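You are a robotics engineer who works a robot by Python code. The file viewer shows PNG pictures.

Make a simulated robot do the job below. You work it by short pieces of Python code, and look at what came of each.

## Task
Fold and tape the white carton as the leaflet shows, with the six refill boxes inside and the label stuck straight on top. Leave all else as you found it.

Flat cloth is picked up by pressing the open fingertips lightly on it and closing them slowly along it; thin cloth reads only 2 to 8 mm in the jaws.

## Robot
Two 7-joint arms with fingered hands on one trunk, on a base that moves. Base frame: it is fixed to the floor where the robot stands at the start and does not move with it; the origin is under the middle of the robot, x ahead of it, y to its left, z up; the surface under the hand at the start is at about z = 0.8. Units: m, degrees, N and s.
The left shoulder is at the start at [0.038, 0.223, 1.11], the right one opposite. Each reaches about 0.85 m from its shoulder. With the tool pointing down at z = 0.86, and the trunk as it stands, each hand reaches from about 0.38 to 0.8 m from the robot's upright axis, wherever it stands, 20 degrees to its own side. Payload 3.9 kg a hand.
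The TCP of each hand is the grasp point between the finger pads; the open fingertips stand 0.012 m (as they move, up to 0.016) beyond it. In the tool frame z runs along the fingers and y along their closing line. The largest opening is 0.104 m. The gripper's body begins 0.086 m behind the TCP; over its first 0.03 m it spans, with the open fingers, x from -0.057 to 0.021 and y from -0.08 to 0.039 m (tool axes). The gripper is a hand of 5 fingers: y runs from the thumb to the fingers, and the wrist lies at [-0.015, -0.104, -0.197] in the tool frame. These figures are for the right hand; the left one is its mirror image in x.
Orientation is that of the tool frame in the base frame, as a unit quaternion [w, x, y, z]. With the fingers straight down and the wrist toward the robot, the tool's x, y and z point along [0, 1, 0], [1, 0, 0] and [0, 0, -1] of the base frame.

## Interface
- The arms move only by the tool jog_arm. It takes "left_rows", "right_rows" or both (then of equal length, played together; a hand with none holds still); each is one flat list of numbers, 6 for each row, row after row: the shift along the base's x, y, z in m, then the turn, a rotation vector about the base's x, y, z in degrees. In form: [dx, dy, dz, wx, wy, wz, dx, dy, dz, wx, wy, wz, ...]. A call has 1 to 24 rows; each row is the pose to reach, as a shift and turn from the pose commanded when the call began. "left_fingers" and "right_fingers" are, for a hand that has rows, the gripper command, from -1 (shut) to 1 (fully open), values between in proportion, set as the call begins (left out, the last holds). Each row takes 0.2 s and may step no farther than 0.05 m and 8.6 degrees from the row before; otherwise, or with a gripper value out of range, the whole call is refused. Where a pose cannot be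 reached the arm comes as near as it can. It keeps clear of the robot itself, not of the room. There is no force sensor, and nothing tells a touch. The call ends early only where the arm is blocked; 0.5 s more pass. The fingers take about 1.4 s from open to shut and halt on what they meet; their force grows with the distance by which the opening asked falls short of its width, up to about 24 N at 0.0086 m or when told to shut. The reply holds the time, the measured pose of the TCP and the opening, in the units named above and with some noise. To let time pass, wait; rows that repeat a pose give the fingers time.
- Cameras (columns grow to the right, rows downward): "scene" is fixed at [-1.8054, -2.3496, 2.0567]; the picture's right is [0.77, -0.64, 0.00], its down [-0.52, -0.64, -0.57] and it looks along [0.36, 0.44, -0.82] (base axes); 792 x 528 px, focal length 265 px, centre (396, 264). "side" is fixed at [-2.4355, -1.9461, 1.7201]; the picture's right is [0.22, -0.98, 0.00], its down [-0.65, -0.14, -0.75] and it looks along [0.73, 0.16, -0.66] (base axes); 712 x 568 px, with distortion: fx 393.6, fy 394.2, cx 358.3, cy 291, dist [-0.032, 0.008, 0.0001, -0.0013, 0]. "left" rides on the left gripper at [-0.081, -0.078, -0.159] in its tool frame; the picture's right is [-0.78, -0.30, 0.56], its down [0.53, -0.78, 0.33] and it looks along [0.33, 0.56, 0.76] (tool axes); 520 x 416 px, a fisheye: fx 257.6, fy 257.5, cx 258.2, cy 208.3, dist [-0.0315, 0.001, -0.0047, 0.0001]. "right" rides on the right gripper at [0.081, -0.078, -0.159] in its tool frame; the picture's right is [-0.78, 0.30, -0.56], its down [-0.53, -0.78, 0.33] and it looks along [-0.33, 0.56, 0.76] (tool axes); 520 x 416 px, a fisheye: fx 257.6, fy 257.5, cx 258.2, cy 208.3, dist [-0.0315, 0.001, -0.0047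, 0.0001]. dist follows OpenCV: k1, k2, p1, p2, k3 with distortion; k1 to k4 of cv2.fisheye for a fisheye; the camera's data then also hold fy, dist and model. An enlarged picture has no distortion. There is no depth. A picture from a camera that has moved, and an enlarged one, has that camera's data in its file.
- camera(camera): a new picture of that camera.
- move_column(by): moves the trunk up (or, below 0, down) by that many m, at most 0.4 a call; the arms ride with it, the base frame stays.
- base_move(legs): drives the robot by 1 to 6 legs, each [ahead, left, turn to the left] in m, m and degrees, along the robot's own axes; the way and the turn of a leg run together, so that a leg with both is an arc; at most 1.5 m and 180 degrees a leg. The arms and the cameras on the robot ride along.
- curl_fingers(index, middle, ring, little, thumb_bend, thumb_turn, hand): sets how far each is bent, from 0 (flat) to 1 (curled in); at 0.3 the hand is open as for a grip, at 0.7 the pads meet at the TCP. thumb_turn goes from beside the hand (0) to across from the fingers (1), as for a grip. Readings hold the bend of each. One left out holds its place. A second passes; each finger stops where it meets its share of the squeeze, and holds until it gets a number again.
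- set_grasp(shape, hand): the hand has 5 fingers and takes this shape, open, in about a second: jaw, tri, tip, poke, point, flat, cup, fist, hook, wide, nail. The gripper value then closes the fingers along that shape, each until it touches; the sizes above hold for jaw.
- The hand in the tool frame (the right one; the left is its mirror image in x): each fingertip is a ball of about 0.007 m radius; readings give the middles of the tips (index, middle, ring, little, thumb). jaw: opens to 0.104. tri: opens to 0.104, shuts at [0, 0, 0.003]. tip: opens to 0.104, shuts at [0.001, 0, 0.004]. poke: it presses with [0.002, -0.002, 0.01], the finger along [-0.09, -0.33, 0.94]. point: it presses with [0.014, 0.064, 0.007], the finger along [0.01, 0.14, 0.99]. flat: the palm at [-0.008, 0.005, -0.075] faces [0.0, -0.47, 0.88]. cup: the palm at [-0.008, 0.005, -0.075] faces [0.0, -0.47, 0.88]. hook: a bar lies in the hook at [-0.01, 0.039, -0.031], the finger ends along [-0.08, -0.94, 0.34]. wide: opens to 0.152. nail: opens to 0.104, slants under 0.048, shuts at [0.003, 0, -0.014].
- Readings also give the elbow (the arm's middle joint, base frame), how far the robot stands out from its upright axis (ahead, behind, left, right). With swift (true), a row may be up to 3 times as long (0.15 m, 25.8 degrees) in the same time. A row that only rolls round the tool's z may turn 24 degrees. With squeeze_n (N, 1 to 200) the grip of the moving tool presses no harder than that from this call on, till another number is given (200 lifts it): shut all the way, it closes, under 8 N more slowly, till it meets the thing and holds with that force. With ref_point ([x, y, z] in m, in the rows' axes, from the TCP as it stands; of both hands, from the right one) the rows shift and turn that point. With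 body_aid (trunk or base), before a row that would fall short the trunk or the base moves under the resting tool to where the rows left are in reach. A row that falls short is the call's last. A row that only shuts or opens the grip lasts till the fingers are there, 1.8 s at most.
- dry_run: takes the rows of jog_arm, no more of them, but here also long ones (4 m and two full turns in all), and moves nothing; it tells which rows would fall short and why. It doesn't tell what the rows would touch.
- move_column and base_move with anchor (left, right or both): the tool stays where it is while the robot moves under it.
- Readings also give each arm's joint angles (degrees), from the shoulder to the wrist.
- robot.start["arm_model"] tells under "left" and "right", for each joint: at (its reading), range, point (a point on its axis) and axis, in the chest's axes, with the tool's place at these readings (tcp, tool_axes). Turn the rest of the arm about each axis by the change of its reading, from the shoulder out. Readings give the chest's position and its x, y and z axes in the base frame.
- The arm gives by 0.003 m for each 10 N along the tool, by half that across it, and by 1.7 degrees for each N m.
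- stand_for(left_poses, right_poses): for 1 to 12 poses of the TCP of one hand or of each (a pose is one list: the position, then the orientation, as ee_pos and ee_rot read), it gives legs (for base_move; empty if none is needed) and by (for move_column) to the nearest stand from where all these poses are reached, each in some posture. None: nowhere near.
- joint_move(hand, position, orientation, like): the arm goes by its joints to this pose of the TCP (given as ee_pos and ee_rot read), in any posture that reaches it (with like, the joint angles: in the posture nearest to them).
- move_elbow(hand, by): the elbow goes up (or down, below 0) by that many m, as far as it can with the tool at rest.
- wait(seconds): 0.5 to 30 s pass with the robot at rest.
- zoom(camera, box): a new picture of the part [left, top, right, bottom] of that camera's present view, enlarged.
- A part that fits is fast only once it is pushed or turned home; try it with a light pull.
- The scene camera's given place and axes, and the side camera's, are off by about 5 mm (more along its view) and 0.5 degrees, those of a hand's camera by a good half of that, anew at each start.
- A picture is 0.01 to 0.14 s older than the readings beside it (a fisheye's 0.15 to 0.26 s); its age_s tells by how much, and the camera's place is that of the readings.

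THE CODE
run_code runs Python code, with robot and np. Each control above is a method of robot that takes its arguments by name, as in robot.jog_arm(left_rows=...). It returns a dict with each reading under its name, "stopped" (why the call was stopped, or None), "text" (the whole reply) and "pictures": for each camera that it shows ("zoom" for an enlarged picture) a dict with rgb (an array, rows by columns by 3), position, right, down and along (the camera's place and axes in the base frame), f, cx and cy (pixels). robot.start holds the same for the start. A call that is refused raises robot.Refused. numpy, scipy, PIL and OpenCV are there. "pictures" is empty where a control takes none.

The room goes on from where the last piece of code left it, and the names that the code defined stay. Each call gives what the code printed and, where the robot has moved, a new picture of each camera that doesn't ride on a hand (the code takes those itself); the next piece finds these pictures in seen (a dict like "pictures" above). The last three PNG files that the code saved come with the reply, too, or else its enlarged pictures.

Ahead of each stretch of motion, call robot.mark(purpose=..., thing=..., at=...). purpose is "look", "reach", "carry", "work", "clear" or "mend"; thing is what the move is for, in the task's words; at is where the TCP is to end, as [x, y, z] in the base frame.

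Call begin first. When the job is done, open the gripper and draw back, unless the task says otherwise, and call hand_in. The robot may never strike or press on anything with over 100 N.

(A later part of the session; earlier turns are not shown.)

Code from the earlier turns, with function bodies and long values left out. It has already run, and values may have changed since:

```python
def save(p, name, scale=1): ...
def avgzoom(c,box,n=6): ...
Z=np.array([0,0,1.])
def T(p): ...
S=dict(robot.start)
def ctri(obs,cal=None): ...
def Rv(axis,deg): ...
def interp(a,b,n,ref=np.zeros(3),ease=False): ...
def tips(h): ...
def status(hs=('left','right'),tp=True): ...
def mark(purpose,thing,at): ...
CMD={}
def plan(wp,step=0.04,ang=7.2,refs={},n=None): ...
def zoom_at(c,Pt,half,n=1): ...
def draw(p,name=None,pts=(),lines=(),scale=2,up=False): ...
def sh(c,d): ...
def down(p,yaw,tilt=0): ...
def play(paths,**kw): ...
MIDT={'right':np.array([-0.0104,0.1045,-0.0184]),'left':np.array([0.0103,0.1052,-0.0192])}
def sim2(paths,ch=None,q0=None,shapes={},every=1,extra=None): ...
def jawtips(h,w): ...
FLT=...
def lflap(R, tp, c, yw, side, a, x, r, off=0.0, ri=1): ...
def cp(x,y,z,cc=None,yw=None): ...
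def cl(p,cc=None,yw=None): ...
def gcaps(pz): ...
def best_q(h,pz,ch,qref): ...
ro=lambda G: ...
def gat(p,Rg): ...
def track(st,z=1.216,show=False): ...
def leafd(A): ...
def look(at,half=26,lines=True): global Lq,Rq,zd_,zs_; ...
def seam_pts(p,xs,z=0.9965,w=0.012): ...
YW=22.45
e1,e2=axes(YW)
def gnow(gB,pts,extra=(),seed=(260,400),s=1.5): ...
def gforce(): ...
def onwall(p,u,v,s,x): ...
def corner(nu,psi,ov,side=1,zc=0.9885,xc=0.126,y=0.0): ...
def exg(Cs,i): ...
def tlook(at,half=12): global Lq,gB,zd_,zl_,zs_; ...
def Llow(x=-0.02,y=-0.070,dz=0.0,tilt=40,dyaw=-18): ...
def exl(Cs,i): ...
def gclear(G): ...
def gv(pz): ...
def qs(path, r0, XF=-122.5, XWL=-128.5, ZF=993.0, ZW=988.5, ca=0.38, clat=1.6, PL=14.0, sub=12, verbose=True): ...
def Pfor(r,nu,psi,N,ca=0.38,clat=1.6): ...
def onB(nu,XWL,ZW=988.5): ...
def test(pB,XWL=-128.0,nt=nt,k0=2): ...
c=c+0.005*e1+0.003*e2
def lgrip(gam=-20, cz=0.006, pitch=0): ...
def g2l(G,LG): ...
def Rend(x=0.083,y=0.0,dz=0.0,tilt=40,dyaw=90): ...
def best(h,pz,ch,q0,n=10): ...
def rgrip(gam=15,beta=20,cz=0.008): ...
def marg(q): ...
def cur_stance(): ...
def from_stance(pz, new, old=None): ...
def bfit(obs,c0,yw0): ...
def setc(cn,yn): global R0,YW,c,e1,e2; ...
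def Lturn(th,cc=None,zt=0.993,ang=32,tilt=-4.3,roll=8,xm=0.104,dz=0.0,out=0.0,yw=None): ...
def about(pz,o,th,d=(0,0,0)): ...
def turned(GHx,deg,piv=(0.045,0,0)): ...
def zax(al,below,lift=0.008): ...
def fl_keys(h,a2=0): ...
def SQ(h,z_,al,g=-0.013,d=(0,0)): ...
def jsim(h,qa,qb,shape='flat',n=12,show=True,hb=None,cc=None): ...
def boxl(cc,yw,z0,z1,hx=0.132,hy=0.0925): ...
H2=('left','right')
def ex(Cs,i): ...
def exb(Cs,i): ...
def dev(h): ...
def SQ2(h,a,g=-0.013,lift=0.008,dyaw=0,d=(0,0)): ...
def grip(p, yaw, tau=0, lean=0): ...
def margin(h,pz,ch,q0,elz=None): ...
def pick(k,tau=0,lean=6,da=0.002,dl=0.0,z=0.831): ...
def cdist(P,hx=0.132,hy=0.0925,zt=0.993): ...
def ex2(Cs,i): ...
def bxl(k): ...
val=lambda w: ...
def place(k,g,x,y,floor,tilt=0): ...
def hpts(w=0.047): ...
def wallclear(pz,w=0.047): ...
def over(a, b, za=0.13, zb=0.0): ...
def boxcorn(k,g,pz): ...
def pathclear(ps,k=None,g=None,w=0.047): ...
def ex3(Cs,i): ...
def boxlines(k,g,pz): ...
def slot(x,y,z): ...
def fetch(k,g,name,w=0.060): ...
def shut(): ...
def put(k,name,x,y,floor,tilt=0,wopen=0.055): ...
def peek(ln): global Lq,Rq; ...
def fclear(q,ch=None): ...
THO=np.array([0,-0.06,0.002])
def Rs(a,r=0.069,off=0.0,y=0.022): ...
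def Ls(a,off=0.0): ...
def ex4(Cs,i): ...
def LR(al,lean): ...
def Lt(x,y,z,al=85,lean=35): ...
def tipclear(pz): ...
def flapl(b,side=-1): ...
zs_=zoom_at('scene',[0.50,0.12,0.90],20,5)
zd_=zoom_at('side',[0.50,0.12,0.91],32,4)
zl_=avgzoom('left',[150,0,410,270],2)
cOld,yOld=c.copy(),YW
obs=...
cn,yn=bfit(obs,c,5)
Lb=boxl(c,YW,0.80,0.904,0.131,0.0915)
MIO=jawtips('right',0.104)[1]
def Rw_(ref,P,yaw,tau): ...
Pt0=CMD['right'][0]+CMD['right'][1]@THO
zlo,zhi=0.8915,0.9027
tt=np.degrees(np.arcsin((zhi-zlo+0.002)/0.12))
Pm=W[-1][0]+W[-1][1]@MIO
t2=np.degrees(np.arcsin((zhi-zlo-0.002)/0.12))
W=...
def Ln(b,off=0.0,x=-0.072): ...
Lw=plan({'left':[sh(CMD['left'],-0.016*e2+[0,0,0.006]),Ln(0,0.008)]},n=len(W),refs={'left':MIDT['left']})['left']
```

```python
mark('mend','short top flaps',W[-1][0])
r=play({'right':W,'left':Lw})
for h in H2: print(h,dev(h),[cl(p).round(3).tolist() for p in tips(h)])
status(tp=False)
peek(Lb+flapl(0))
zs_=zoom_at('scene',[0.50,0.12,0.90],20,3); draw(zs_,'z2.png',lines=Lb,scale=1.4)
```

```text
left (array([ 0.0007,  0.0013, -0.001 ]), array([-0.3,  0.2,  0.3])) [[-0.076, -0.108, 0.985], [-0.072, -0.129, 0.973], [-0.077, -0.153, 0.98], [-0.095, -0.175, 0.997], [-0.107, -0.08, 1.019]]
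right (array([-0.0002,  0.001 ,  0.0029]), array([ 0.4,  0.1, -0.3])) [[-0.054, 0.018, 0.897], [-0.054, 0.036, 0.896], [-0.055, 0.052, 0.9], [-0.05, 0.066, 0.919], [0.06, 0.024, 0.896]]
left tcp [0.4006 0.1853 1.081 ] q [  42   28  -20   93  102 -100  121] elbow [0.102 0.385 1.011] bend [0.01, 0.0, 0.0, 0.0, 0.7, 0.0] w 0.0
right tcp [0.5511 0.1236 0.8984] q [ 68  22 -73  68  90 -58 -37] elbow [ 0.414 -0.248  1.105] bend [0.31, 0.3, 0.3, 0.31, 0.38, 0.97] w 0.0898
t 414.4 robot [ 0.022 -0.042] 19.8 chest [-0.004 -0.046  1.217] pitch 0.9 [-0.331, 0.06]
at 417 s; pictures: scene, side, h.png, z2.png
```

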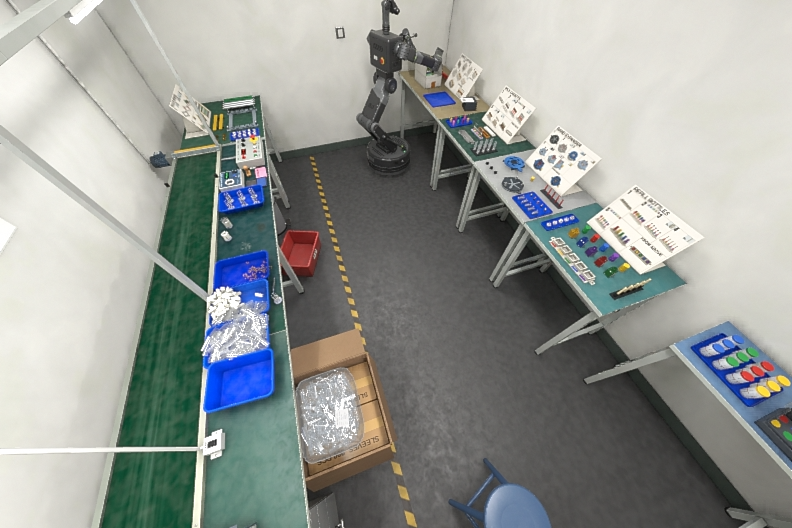

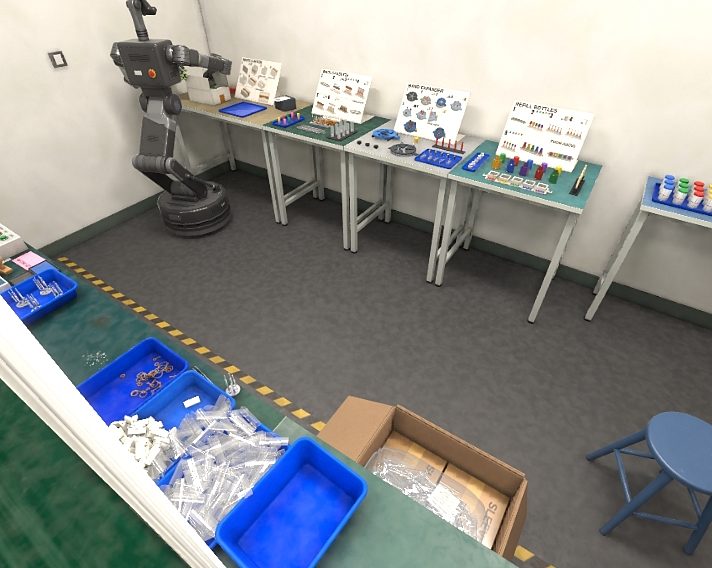

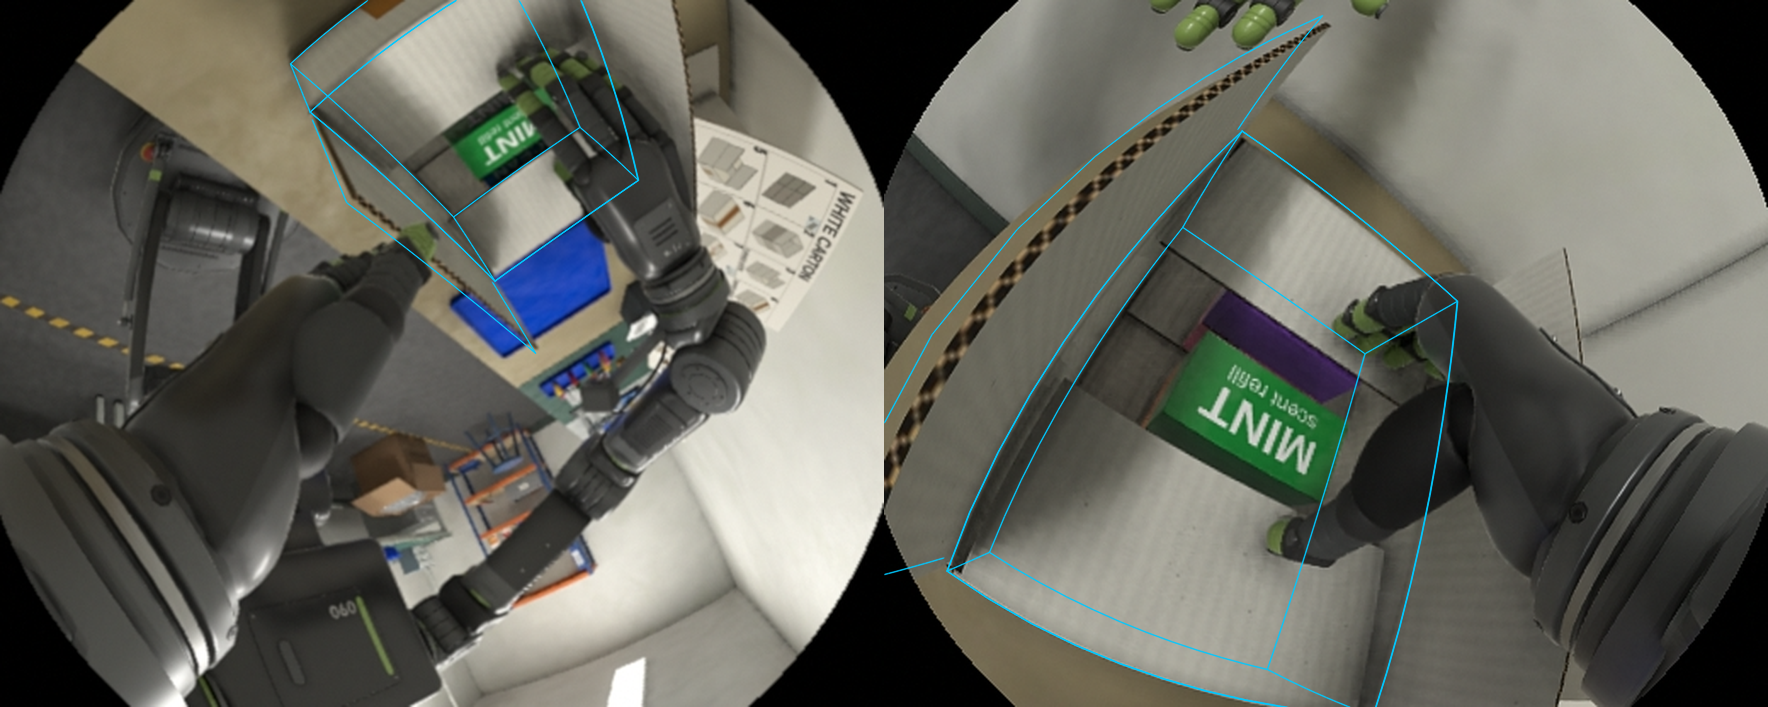

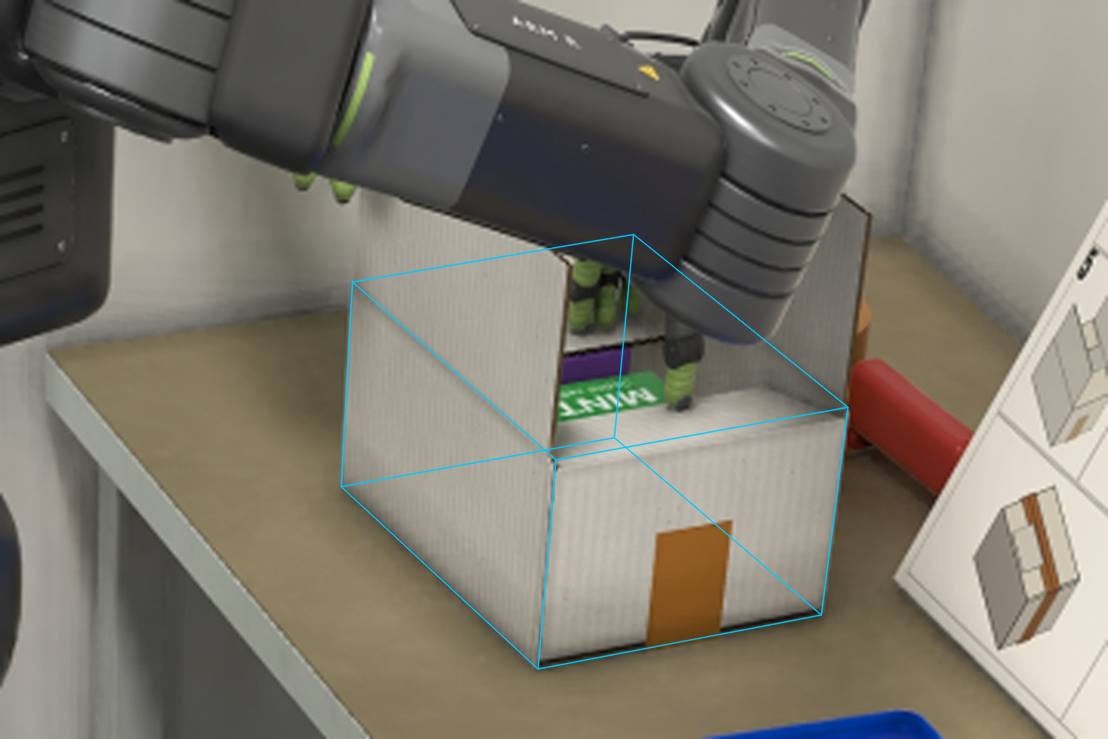

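```python
a=CMD['right']
r=play({'right':[sh(a,[0,0,-0.004]),sh(a,[0,0,-0.008])]})
print(dev('right'),[cl(p).round(4).tolist() for p in tips('right')],S['right_bend'])
```

```text
(array([-0.0016,  0.0038,  0.0124]), array([ 0.5, -0.1, -0.2])) [[-0.057, 0.0172, 0.8989], [-0.0571, 0.0345, 0.898], [-0.058, 0.0506, 0.9018], [-0.0533, 0.0651, 0.9205], [0.0576, 0.0218, 0.8977]] [0.31, 0.3, 0.3, 0.31, 0.38, 0.97]
at 420 s; pictures: scene, side
```

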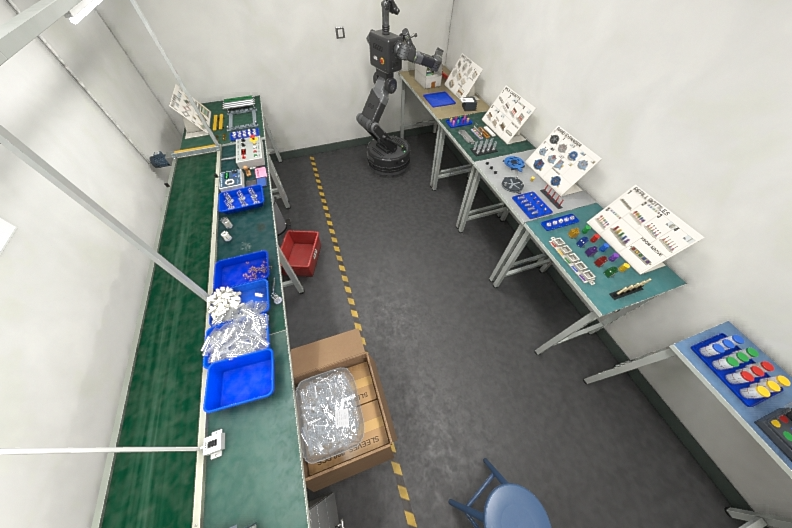

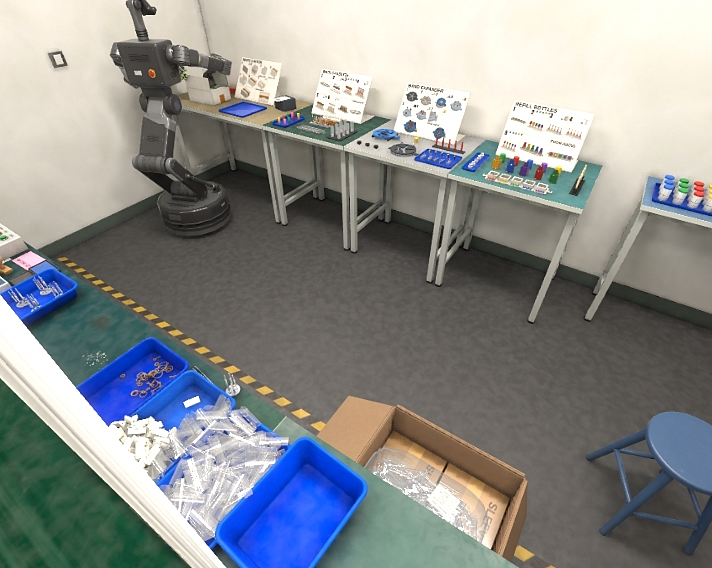

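```python
a=sh(CMD['right'],[0,0,0.0035])
pb=[Ln(0,0.002)]+[Ln(b) for b in (4,11,19,27,33)]
mark('work','near long top flap',Ln(91)[0])
r=play({'left':pb,'right':[a]*len(pb)})
for h in H2: print(h,dev(h),[cl(p).round(3).tolist() for p in tips(h)],S[h+'_bend'])
peek(Lb+flapl(30))
zs_=zoom_at('scene',[0.50,0.12,0.90],20,2); draw(zs_,'z2.png',lines=Lb+flapl(30),scale=1.4)
```

```text
left (array([-0.0011, -0.0006,  0.0006]), array([0.1, 1.3, 0. ])) [[-0.081, -0.06, 0.984], [-0.071, -0.075, 0.971], [-0.075, -0.099, 0.977], [-0.091, -0.123, 0.994], [-0.105, -0.029, 1.021]] [0.01, 0.0, 0.0, 0.0, 0.7, 0.0]
right (array([-0.0005,  0.0033,  0.0085]), array([ 0.2, -0.3, -0.3])) [[-0.056, 0.018, 0.898], [-0.056, 0.037, 0.898], [-0.057, 0.052, 0.901], [-0.053, 0.066, 0.92], [0.058, 0.023, 0.897]] [0.31, 0.3, 0.3, 0.31, 0.38, 0.97]
at 424 s; pictures: scene, side, h.png, z2.png
```

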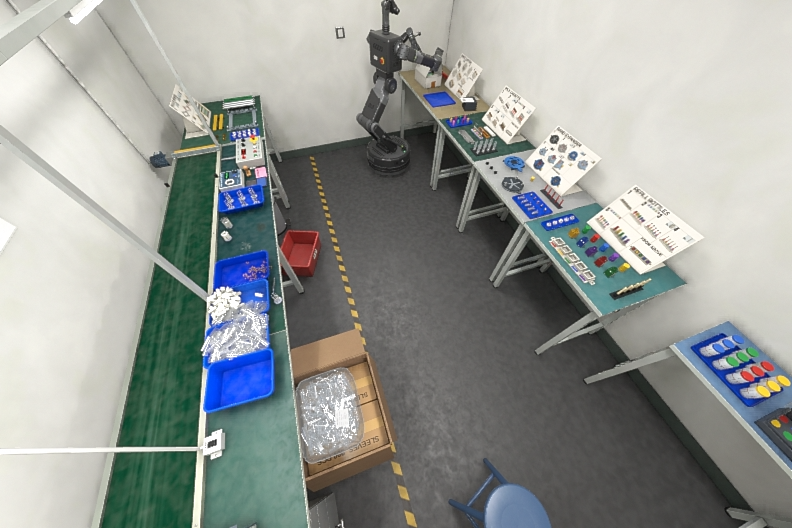

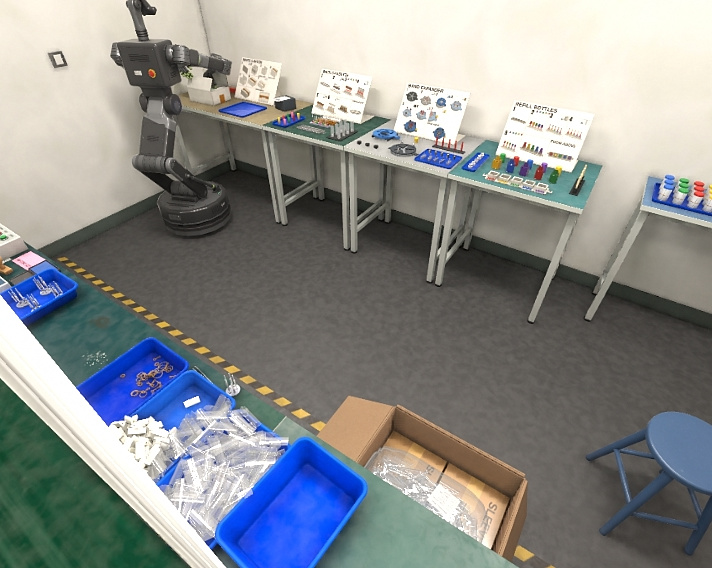

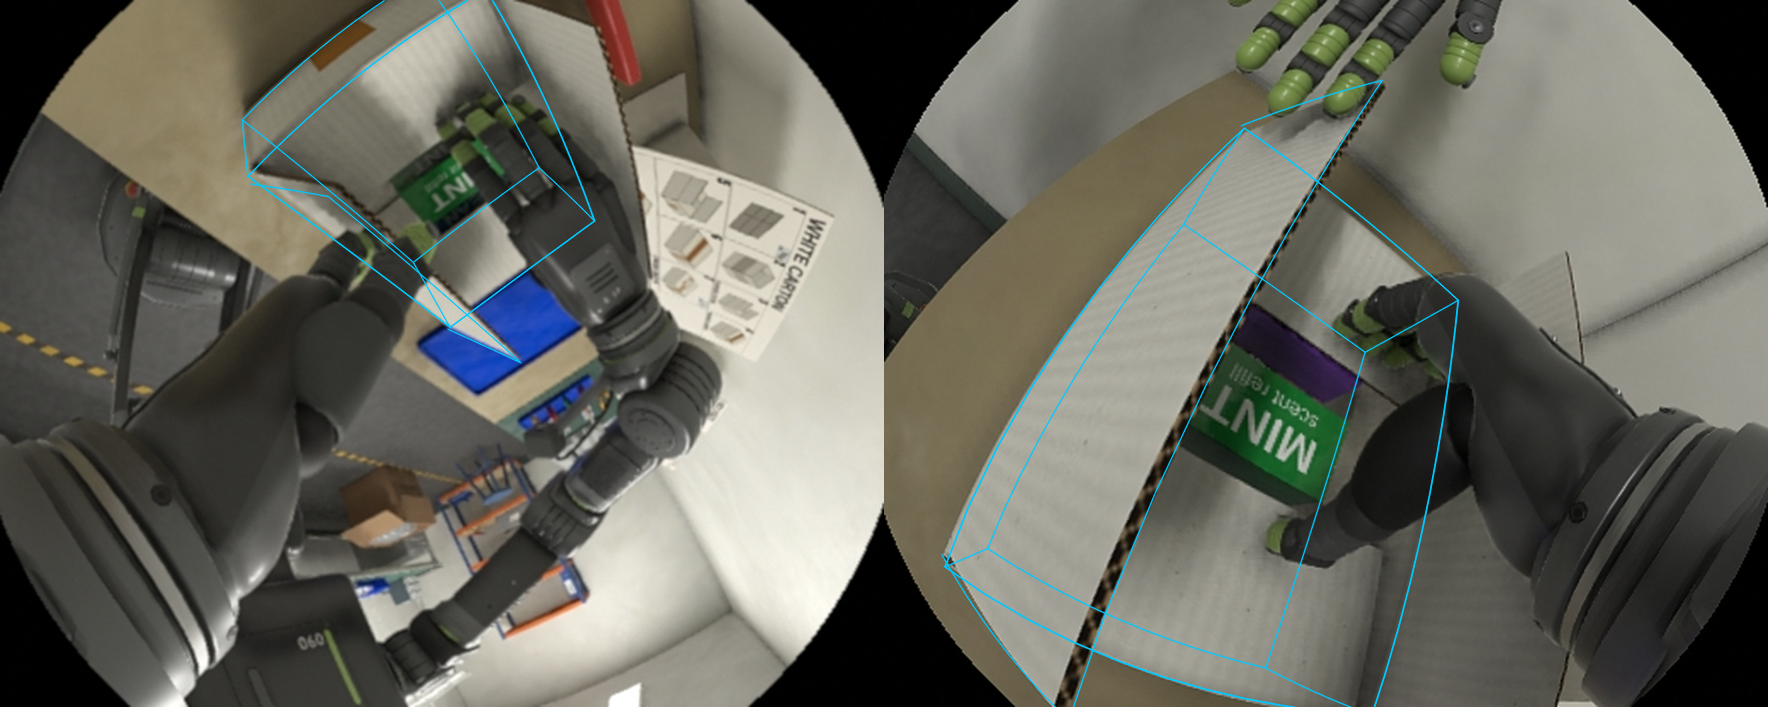

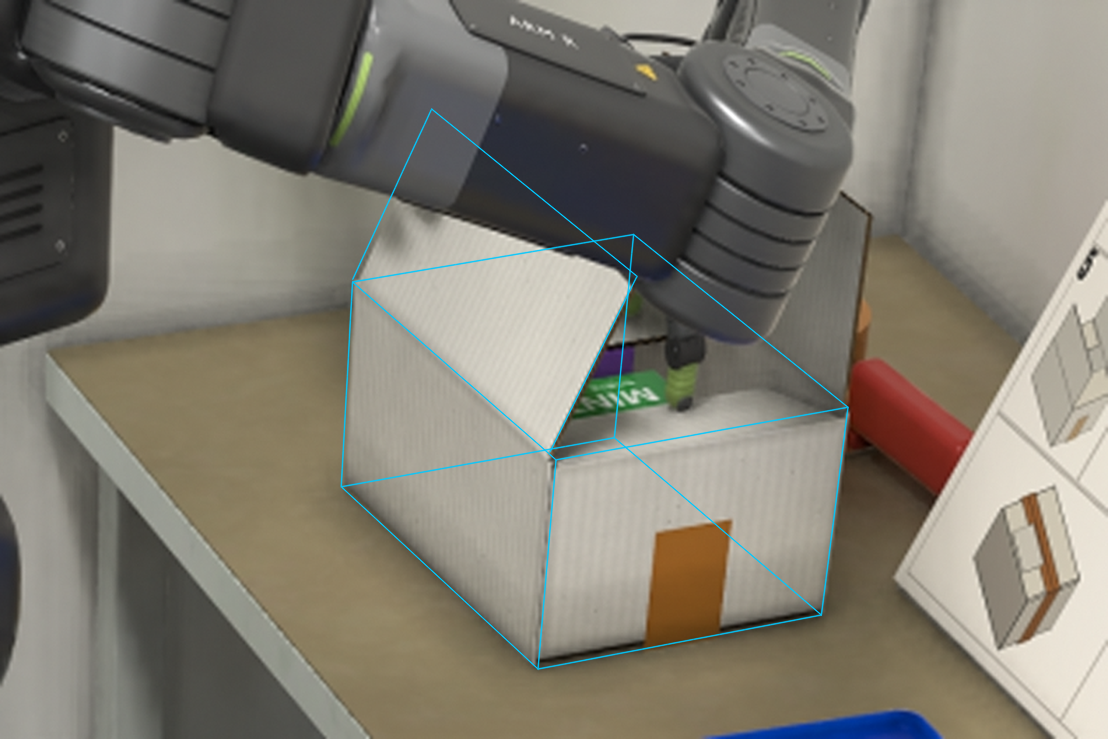

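```python
def Ln(b,off=0.0,x=-0.072,r=None):
    s=np.clip(b/91,0,1); return lflap(LR(88-20*s**1.5,35-7*s),FLT['left'],c,YW,-1,b,x,r or np.interp(b,[33,52,91],[0.0655,0.057,0.054]),off)
pb=[Ln(b) for b in (38,46,54,62,69,74,76)]
r=play({'left':pb})
for h in H2: print(h,dev(h),[cl(p).round(3).tolist() for p in tips(h)],S[h+'_bend'])
status(tp=False)
peek(Lb+flapl(72))
zs_=zoom_at('scene',[0.50,0.12,0.90],20,2); draw(zs_,'z2.png',lines=Lb+flapl(72),scale=1.4)
```

```text
left (array([-0.0002,  0.0011,  0.0033]), array([0.1, 0.2, 0.2])) [[-0.085, -0.023, 0.944], [-0.069, -0.043, 0.933], [-0.074, -0.066, 0.931], [-0.087, -0.093, 0.945], [-0.108, -0.008, 0.989]] [0.0, 0.02, 0.0, 0.0, 0.7, 0.0]
right (array([-0.0008,  0.0036,  0.0083]), array([ 0.5, -0.3,  0.1])) [[-0.057, 0.018, 0.898], [-0.057, 0.035, 0.897], [-0.058, 0.051, 0.901], [-0.053, 0.065, 0.92], [0.058, 0.023, 0.897]] [0.31, 0.3, 0.3, 0.31, 0.38, 0.97]
left tcp [0.4669 0.1784 1.0356] q [ 41  25 -23  89  87 -86 109] elbow [0.106 0.367 0.999] bend [0.0, 0.02, 0.0, 0.0, 0.7, 0.0] w 0.0957
right tcp [0.5505 0.1262 0.8993] q [ 68  22 -72  68  90 -58 -38] elbow [ 0.416 -0.244  1.103] bend [0.31, 0.3, 0.3, 0.31, 0.38, 0.97] w 0.0895
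t 428.1 robot [ 0.022 -0.042] 19.8 chest [-0.005 -0.047  1.217] pitch 0.8 [-0.331, 0.06]
at 431 s; pictures: scene, side, h.png, z2.png
```

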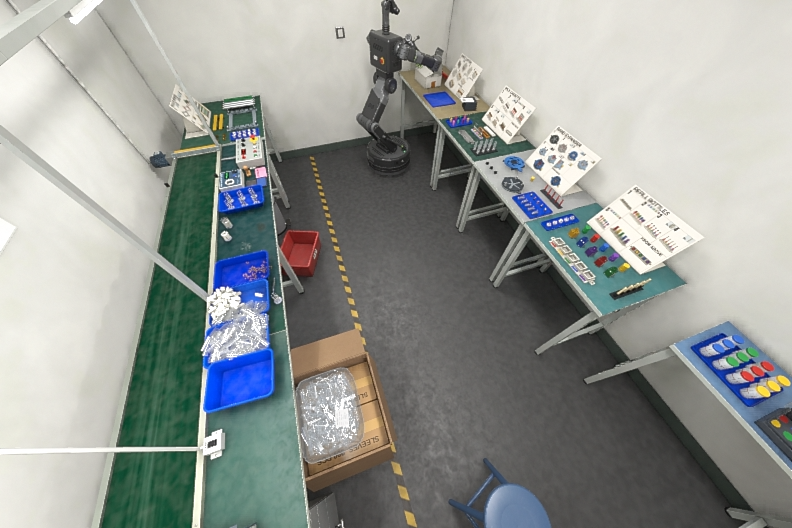

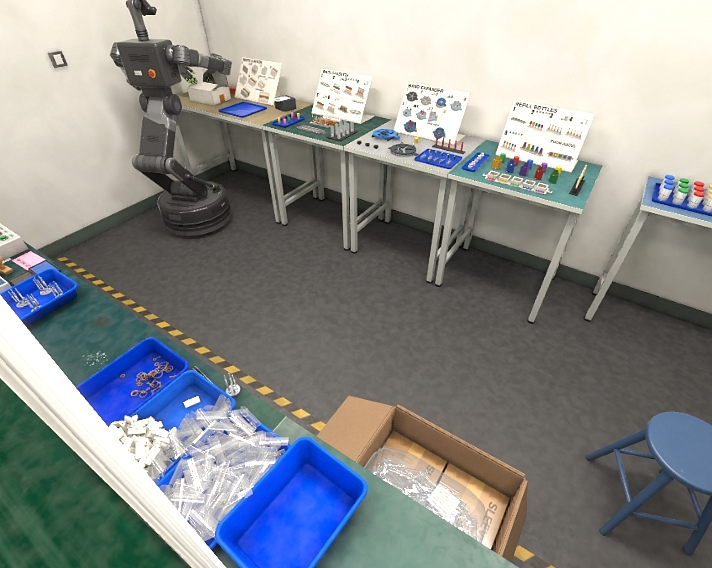

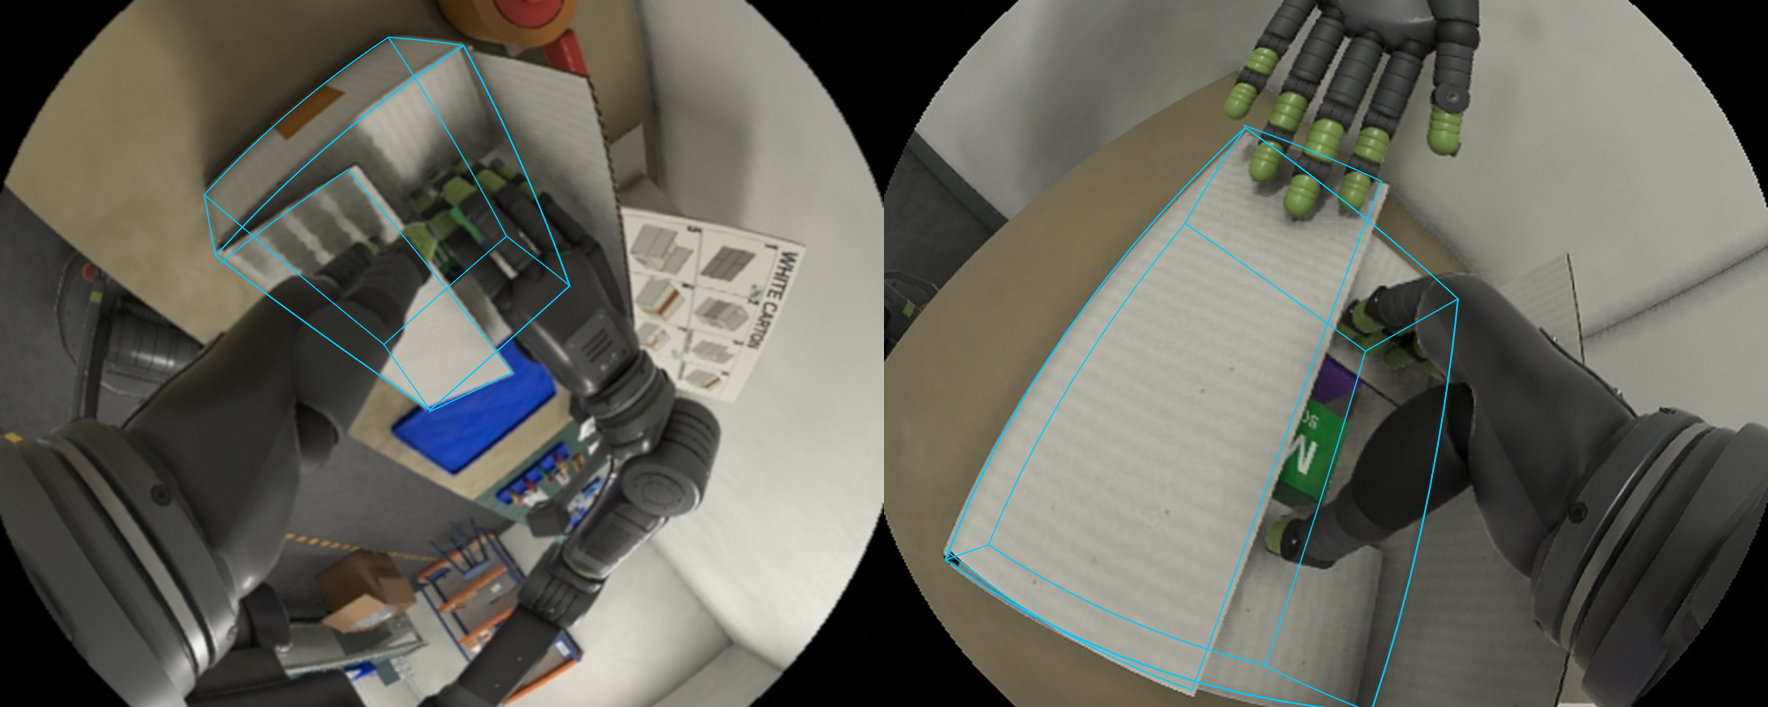

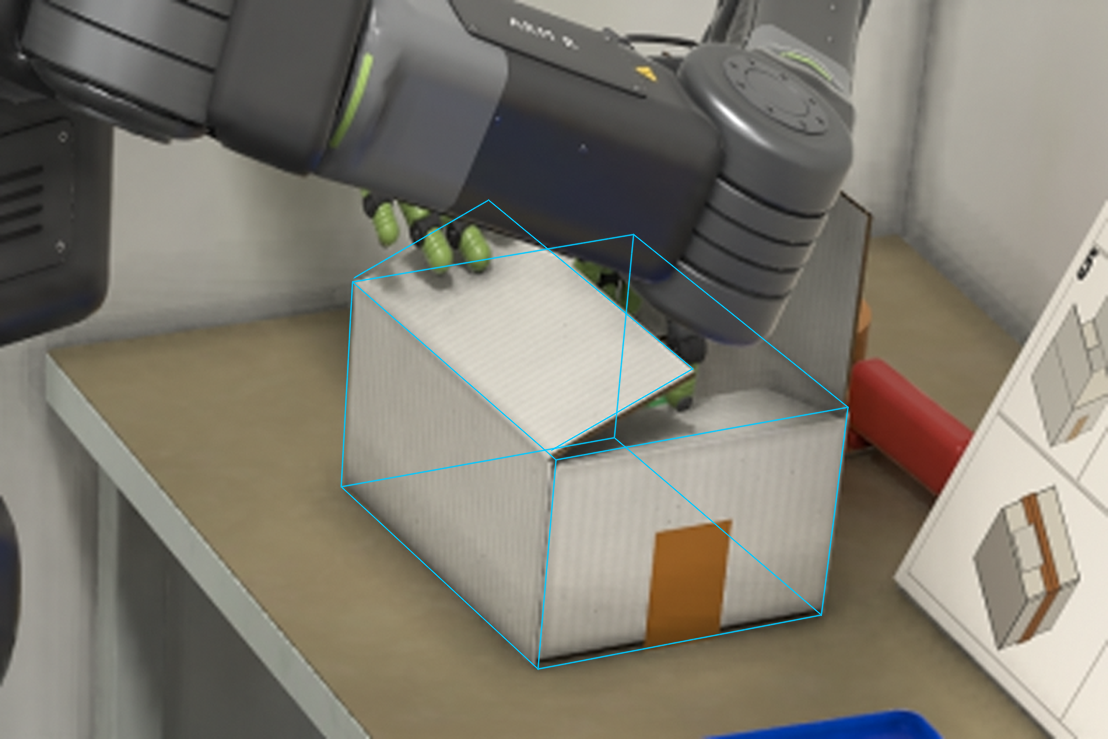

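```python
JR=jawtips('right',0.056); print(JR.round(4))
def RH(tilt=0,dyaw=10,lean=8): return Rv(Z,dyaw)@Rv(e2,lean)@down([0,0,0],YW,tilt)[1]
print('wrist',np.array([e1,e2,Z])@RH()@np.array([-0.015,-0.104,-0.197]))
for t_ in (0,2,4,6): print(t_,(JR@RH(t_).T)[:,2].round(4))
def Rf(a,off=0.0,r=None,tilt=None,x=0.028):
    return lflap(RH(np.interp(a,[0,91],[6,3]) if tilt is None else tilt),JR[:4],c,YW,1,a,x,r or np.interp(a,[0,45,91],[0.071,0.061,0.056]),off)
a=CMD['right']; f0=Rf(0,0.008)
wpR=[sh(a,[0,0,0.012]),(cp(0.006,0.018,0.945),a[1]),(cp(0.015,0.02,1.0),interp(a,f0,5)[1][1]),(cp(0.02,0.05,1.025),interp(a,f0,5)[3][1]),sh(Rf(0,0.013),[0,0,0.035]),f0]
pR=[sh(a,[0,0,0.001]),sh(a,[0,0,0.003])]+plan({'right':wpR},step=0.036,ang=7.8)['right']
Lp=sh(Ln(91),-0.002*e1+[0,0,-0.006])
pL=[Ln(81),Ln(87),Ln(91),sh(Ln(91),-0.001*e1+[0,0,-0.003]),Lp]; pL+=[Lp]*(len(pR)-len(pL))
def farclear(pz,w=0.075):
    P,r=hpts(w); l=np.array([cl(p) for p in pz[0]+P@pz[1].T]); return round(1000*(np.sqrt((l[:,1]-0.091)**2+np.maximum(l[:,2]-0.9945,0)**2+np.maximum(np.abs(l[:,0])-0.128,0)**2)-r-0.0015).min())
print(len(pR),[farclear(p,0.06) for p in pR])
pf=[Rf(x) for x in (4,12,22,33,45,57,68,78,86,91)]
q=sim2({'right':pR+pf,'left':pL+[Lp]*len(pf)},shapes={'left':'flat'},every=3,extra=lambda Cs,i:'leaf %.3f'%leafd(Cs['right']))
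print([cl(p).round(3).tolist() for p in pf[-1][0]+JR@pf[-1][1].T])
```

```text
[[ 0.006   0.035   0.0064]
 [-0.011   0.035   0.007 ]
 [-0.0275  0.036   0.003 ]
 [-0.0425  0.0353 -0.0128]
 [ 0.     -0.036   0.0054]]
wrist [ 0.0597 -0.0951  0.193 ]
0 [-0.0055 -0.0084 -0.0068  0.0067 -0.0054]
2 [-0.0043 -0.0072 -0.0055  0.008  -0.0066]
4 [-0.0031 -0.006  -0.0043  0.0092 -0.0079]
6 [-0.0019 -0.0048 -0.003   0.0103 -0.0091]
17 [5, 5, 5, 12, 13, 14, 12, 13, 17, 16, 16, 18, 17, 17, 22, 12, 10]
0 r [ 68  22 -73  66  90 -58 -39] e0.000 el[ 0.41 -0.24  1.1 ] l [ 40  25 -23  90  86 -84 108] e0.000 el[0.1  0.37 0.99]  | 0.047 fing-palm leaf 0.160
3 r [ 71  23 -72  71  90 -61 -34] e0.000 el[ 0.42 -0.25  1.12] l [ 36  25 -23  92  83 -81 106] e0.000 el[0.09 0.36 0.98]  | 0.049 fing-fing leaf 0.184
6 r [ 75  29 -73  85  79 -57  -3] e0.000 el[ 0.43 -0.28  1.14] l [ 36  25 -23  92  83 -81 105] e0.000 el[0.09 0.36 0.98]  | 0.089 fing-fing leaf 0.210
9 r [ 77  31 -75  93  61 -60  32] e0.000 el[ 0.43 -0.29  1.15] l [ 36  25 -23  92  83 -81 105] e0.000 el[0.09 0.36 0.98]  | 0.121 fing-fing leaf 0.201
12 r [ 78  29 -74  94  48 -70  57] e0.000 el[ 0.43 -0.28  1.16] l [ 36  25 -23  92  83 -81 105] e0.000 el[0.09 0.36 0.98]  | 0.130 fing-thumb leaf 0.177
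15 r [ 76  25 -76  88  38 -74  73] e0.000 el[ 0.43 -0.25  1.14] l [ 36  25 -23  92  83 -81 105] e0.000 el[0.09 0.36 0.98]  | 0.122 fing-thumb leaf 0.136
18 r [ 74  26 -77  93  36 -77  77] e0.000 el[ 0.42 -0.26  1.13] l [ 36  25 -23  92  83 -81 105] e0.000 el[0.09 0.36 0.98]  | 0.103 fing-thumb leaf 0.149
21 r [ 71  26 -78  99  34 -79  81] e0.000 el[ 0.42 -0.27  1.12] l [ 36  25 -23  92  83 -81 105] e0.000 el[0.09 0.36 0.98]  | 0.084 fing-thumb leaf 0.165
24 r [ 68  27 -79 100  32 -79  83] e0.000 el[ 0.42 -0.27  1.11] l [ 36  25 -23  92  83 -81 105] e0.000 el[0.09 0.36 0.98]  | 0.076 fing-thumb leaf 0.165
26 r [ 67  26 -80 100  31 -78  83] e0.000 el[ 0.41 -0.27  1.1 ] l [ 36  25 -23  92  83 -81 105] e0.000 el[0.09 0.36 0.98]  | 0.075 fing-thumb leaf 0.160
[[0.011, 0.033, 0.916], [0.028, 0.036, 0.913], [0.045, 0.04, 0.915], [0.062, 0.041, 0.928], [0.029, -0.036, 0.913]]
at 431 s; pictures: none, as the robot has not moved
```

```python
a=CMD['right']
r=play({'left':pL[:5]+[Lp],'right':[a,sh(a,[0,0,0.002]),sh(a,[0,0,0.006]),sh(a,[0,0,0.014]),(cp(0.005,0.02,0.925),a[1]),(cp(0.006,0.018,0.945),a[1])]})
print('L',dev('left'),[cl(p).round(3).tolist() for p in tips('left')],S['left_bend'])
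if not r.get('stopped'):
    mark('reach','far long top flap',f0[0])
    r=play(plan({'right':wpR[2:]},step=0.036,ang=7.8),right_fingers=val(0.056))
for h in H2: print(h,dev(h),[cl(p).round(3).tolist() for p in tips(h)],S[h+'_bend'])
peek(Lb+flapl(90)+flapl(0,1))
zs_=zoom_at('scene',[0.50,0.12,0.90],20,2); draw(zs_,'z2.png',lines=Lb+flapl(90),scale=1.4)
```

```text
L (array([-0.0006,  0.0005,  0.0058]), array([0.1, 0.3, 0. ])) [[-0.083, -0.023, 0.929], [-0.074, -0.039, 0.913], [-0.076, -0.064, 0.913], [-0.086, -0.092, 0.924], [-0.109, -0.012, 0.975]] [0.0, 0.01, 0.0, 0.0, 0.7, 0.0]
left (array([-0.0009,  0.0008,  0.0059]), array([ 0.2, -0.3,  0.1])) [[-0.084, -0.022, 0.929], [-0.074, -0.038, 0.913], [-0.075, -0.063, 0.913], [-0.086, -0.092, 0.923], [-0.11, -0.011, 0.975]] [0.0, 0.0, 0.0, 0.0, 0.7, 0.0]
right (array([-0.0015, -0.0006,  0.0012]), array([-0. , -0.2,  0. ])) [[0.012, 0.107, 0.984], [0.028, 0.109, 0.982], [0.044, 0.112, 0.983], [0.061, 0.117, 0.993], [0.029, 0.038, 0.977]] [0.49, 0.49, 0.49, 0.48, 0.48, 1.0]
at 438 s; pictures: scene, side, h.png, z2.png
```

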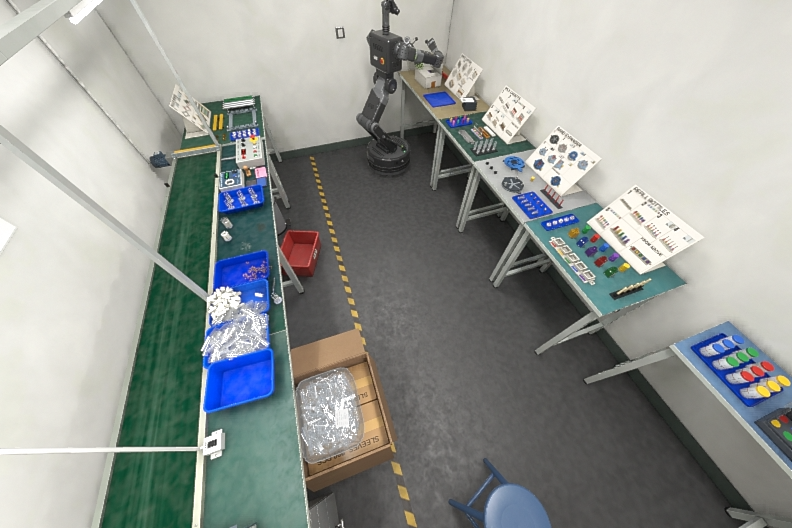

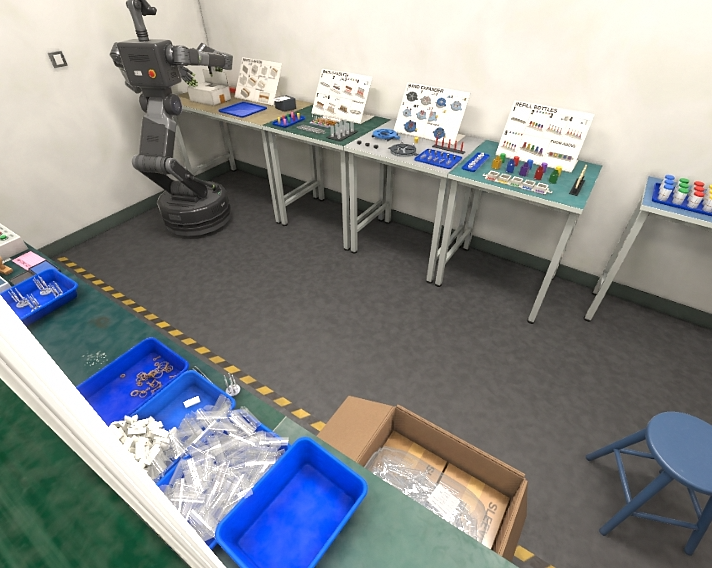

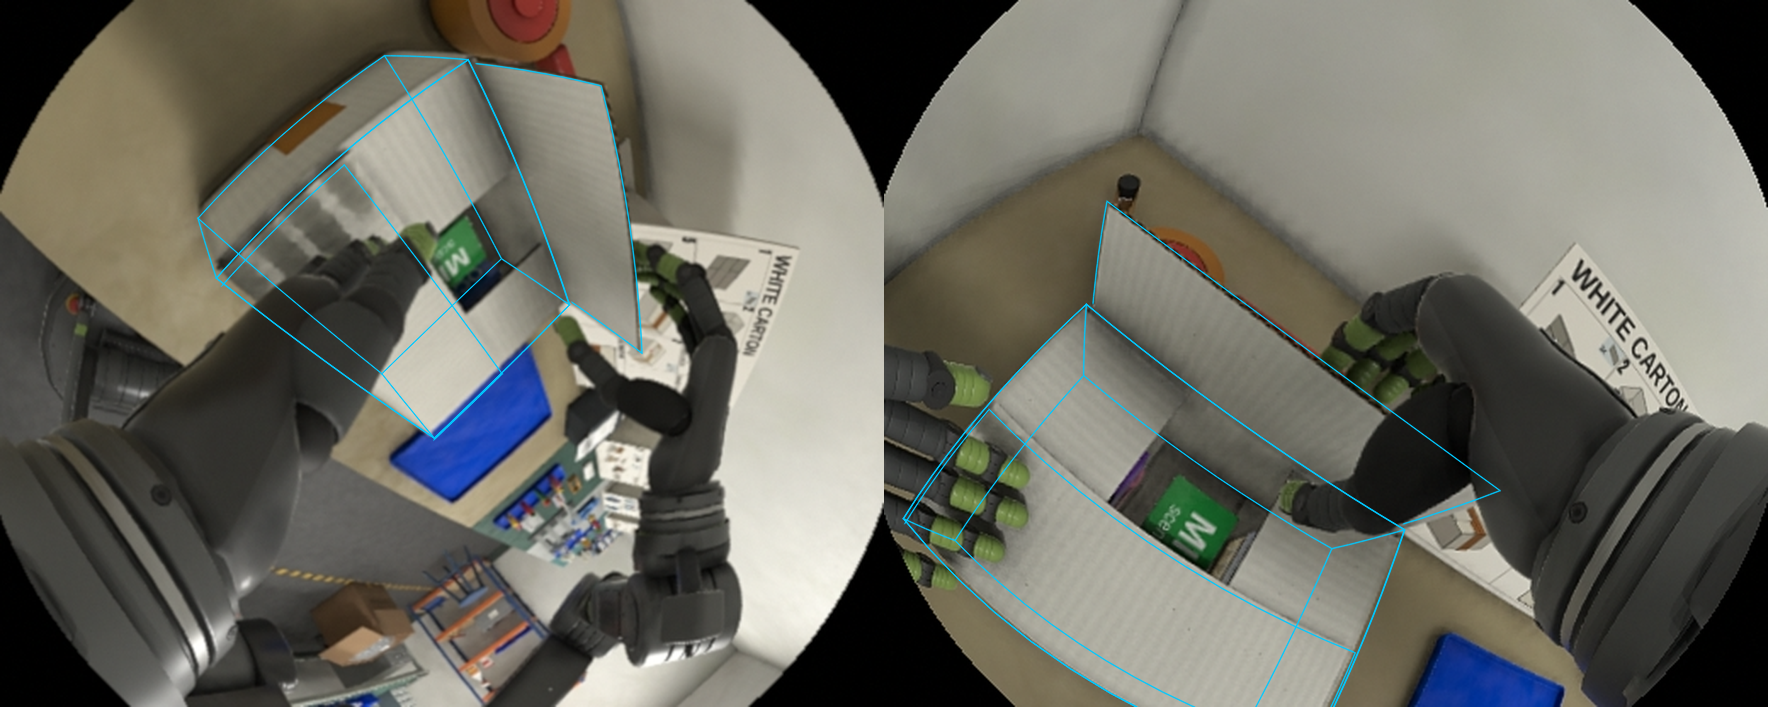

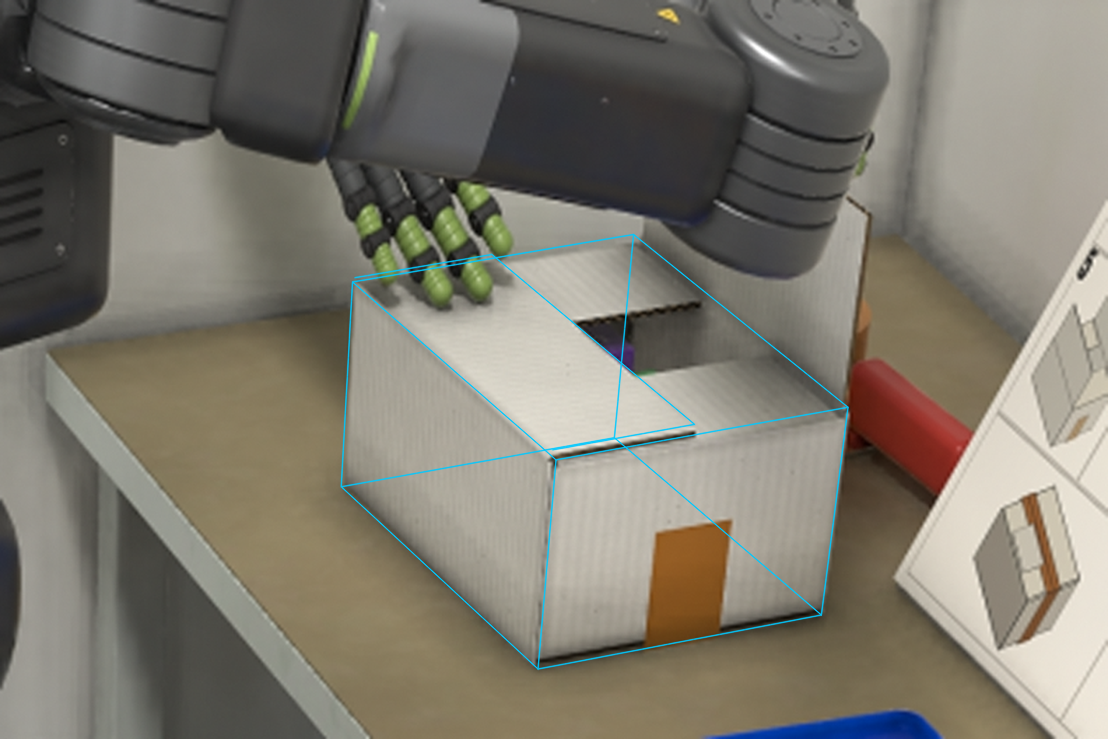

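```python
print(np.array(S['right_fingertips']).round(4))
JR=np.array(S['right_fingertips'])
for t_ in (0,2,4): print(t_,(JR@RH(t_).T)[:,2].round(4))
tl=min(np.arange(-3,6,0.5),key=lambda t_:abs((JR@RH(t_).T)[1,2]-(JR@RH(t_).T)[4,2])); print('tilt',tl)
def Rf(a,off=0.0,r=None,x=0.028): return lflap(RH(np.interp(a,[0,91],[6,tl])),JR[:4],c,YW,1,a,x,r or np.interp(a,[0,45,91],[0.073,0.062,0.056]),off)
pf=[Rf(x) for x in (1,8,17,27,38,50,62,73,82,88,91)]; pf.append(sh(pf[-1],[0,0,-0.004]))
mark('work','far long top flap',pf[-1][0])
r=play({'right':pf})
for h in H2: print(h,dev(h),[cl(p).round(3).tolist() for p in tips(h)],S[h+'_bend'])
peek(Lb+flapl(90)+flapl(90,1))
zs_=zoom_at('scene',[0.50,0.12,0.90],20,2); draw(zs_,'z2.png',lines=Lb,scale=1.4)
```

```text
[[ 0.0065  0.0352  0.0037]
 [-0.0098  0.034   0.0034]
 [-0.0263  0.0348  0.0002]
 [-0.0417  0.0379 -0.012 ]
 [ 0.0003 -0.0355  0.0027]]
0 [-0.0028 -0.0047 -0.0039  0.0061 -0.0026]
2 [-0.0015 -0.0036 -0.0027  0.0074 -0.0039]
4 [-0.0003 -0.0024 -0.0015  0.0087 -0.0051]
tilt 1.5
left (array([-0.0016, -0.0007,  0.0061]), array([-0.1, -0.7,  0.1])) [[-0.082, -0.022, 0.929], [-0.072, -0.038, 0.913], [-0.073, -0.063, 0.913], [-0.084, -0.092, 0.923], [-0.108, -0.012, 0.975]] [0.0, 0.0, 0.0, 0.0, 0.7, 0.0]
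right (array([-0.0009,  0.0009,  0.0048]), array([ 0.2, -0.6,  0.2])) [[0.011, 0.034, 0.917], [0.029, 0.035, 0.914], [0.043, 0.039, 0.915], [0.06, 0.045, 0.925], [0.029, -0.035, 0.914]] [0.49, 0.5, 0.49, 0.48, 0.48, 1.0]
at 441 s; pictures: scene, side, h.png, z2.png
```

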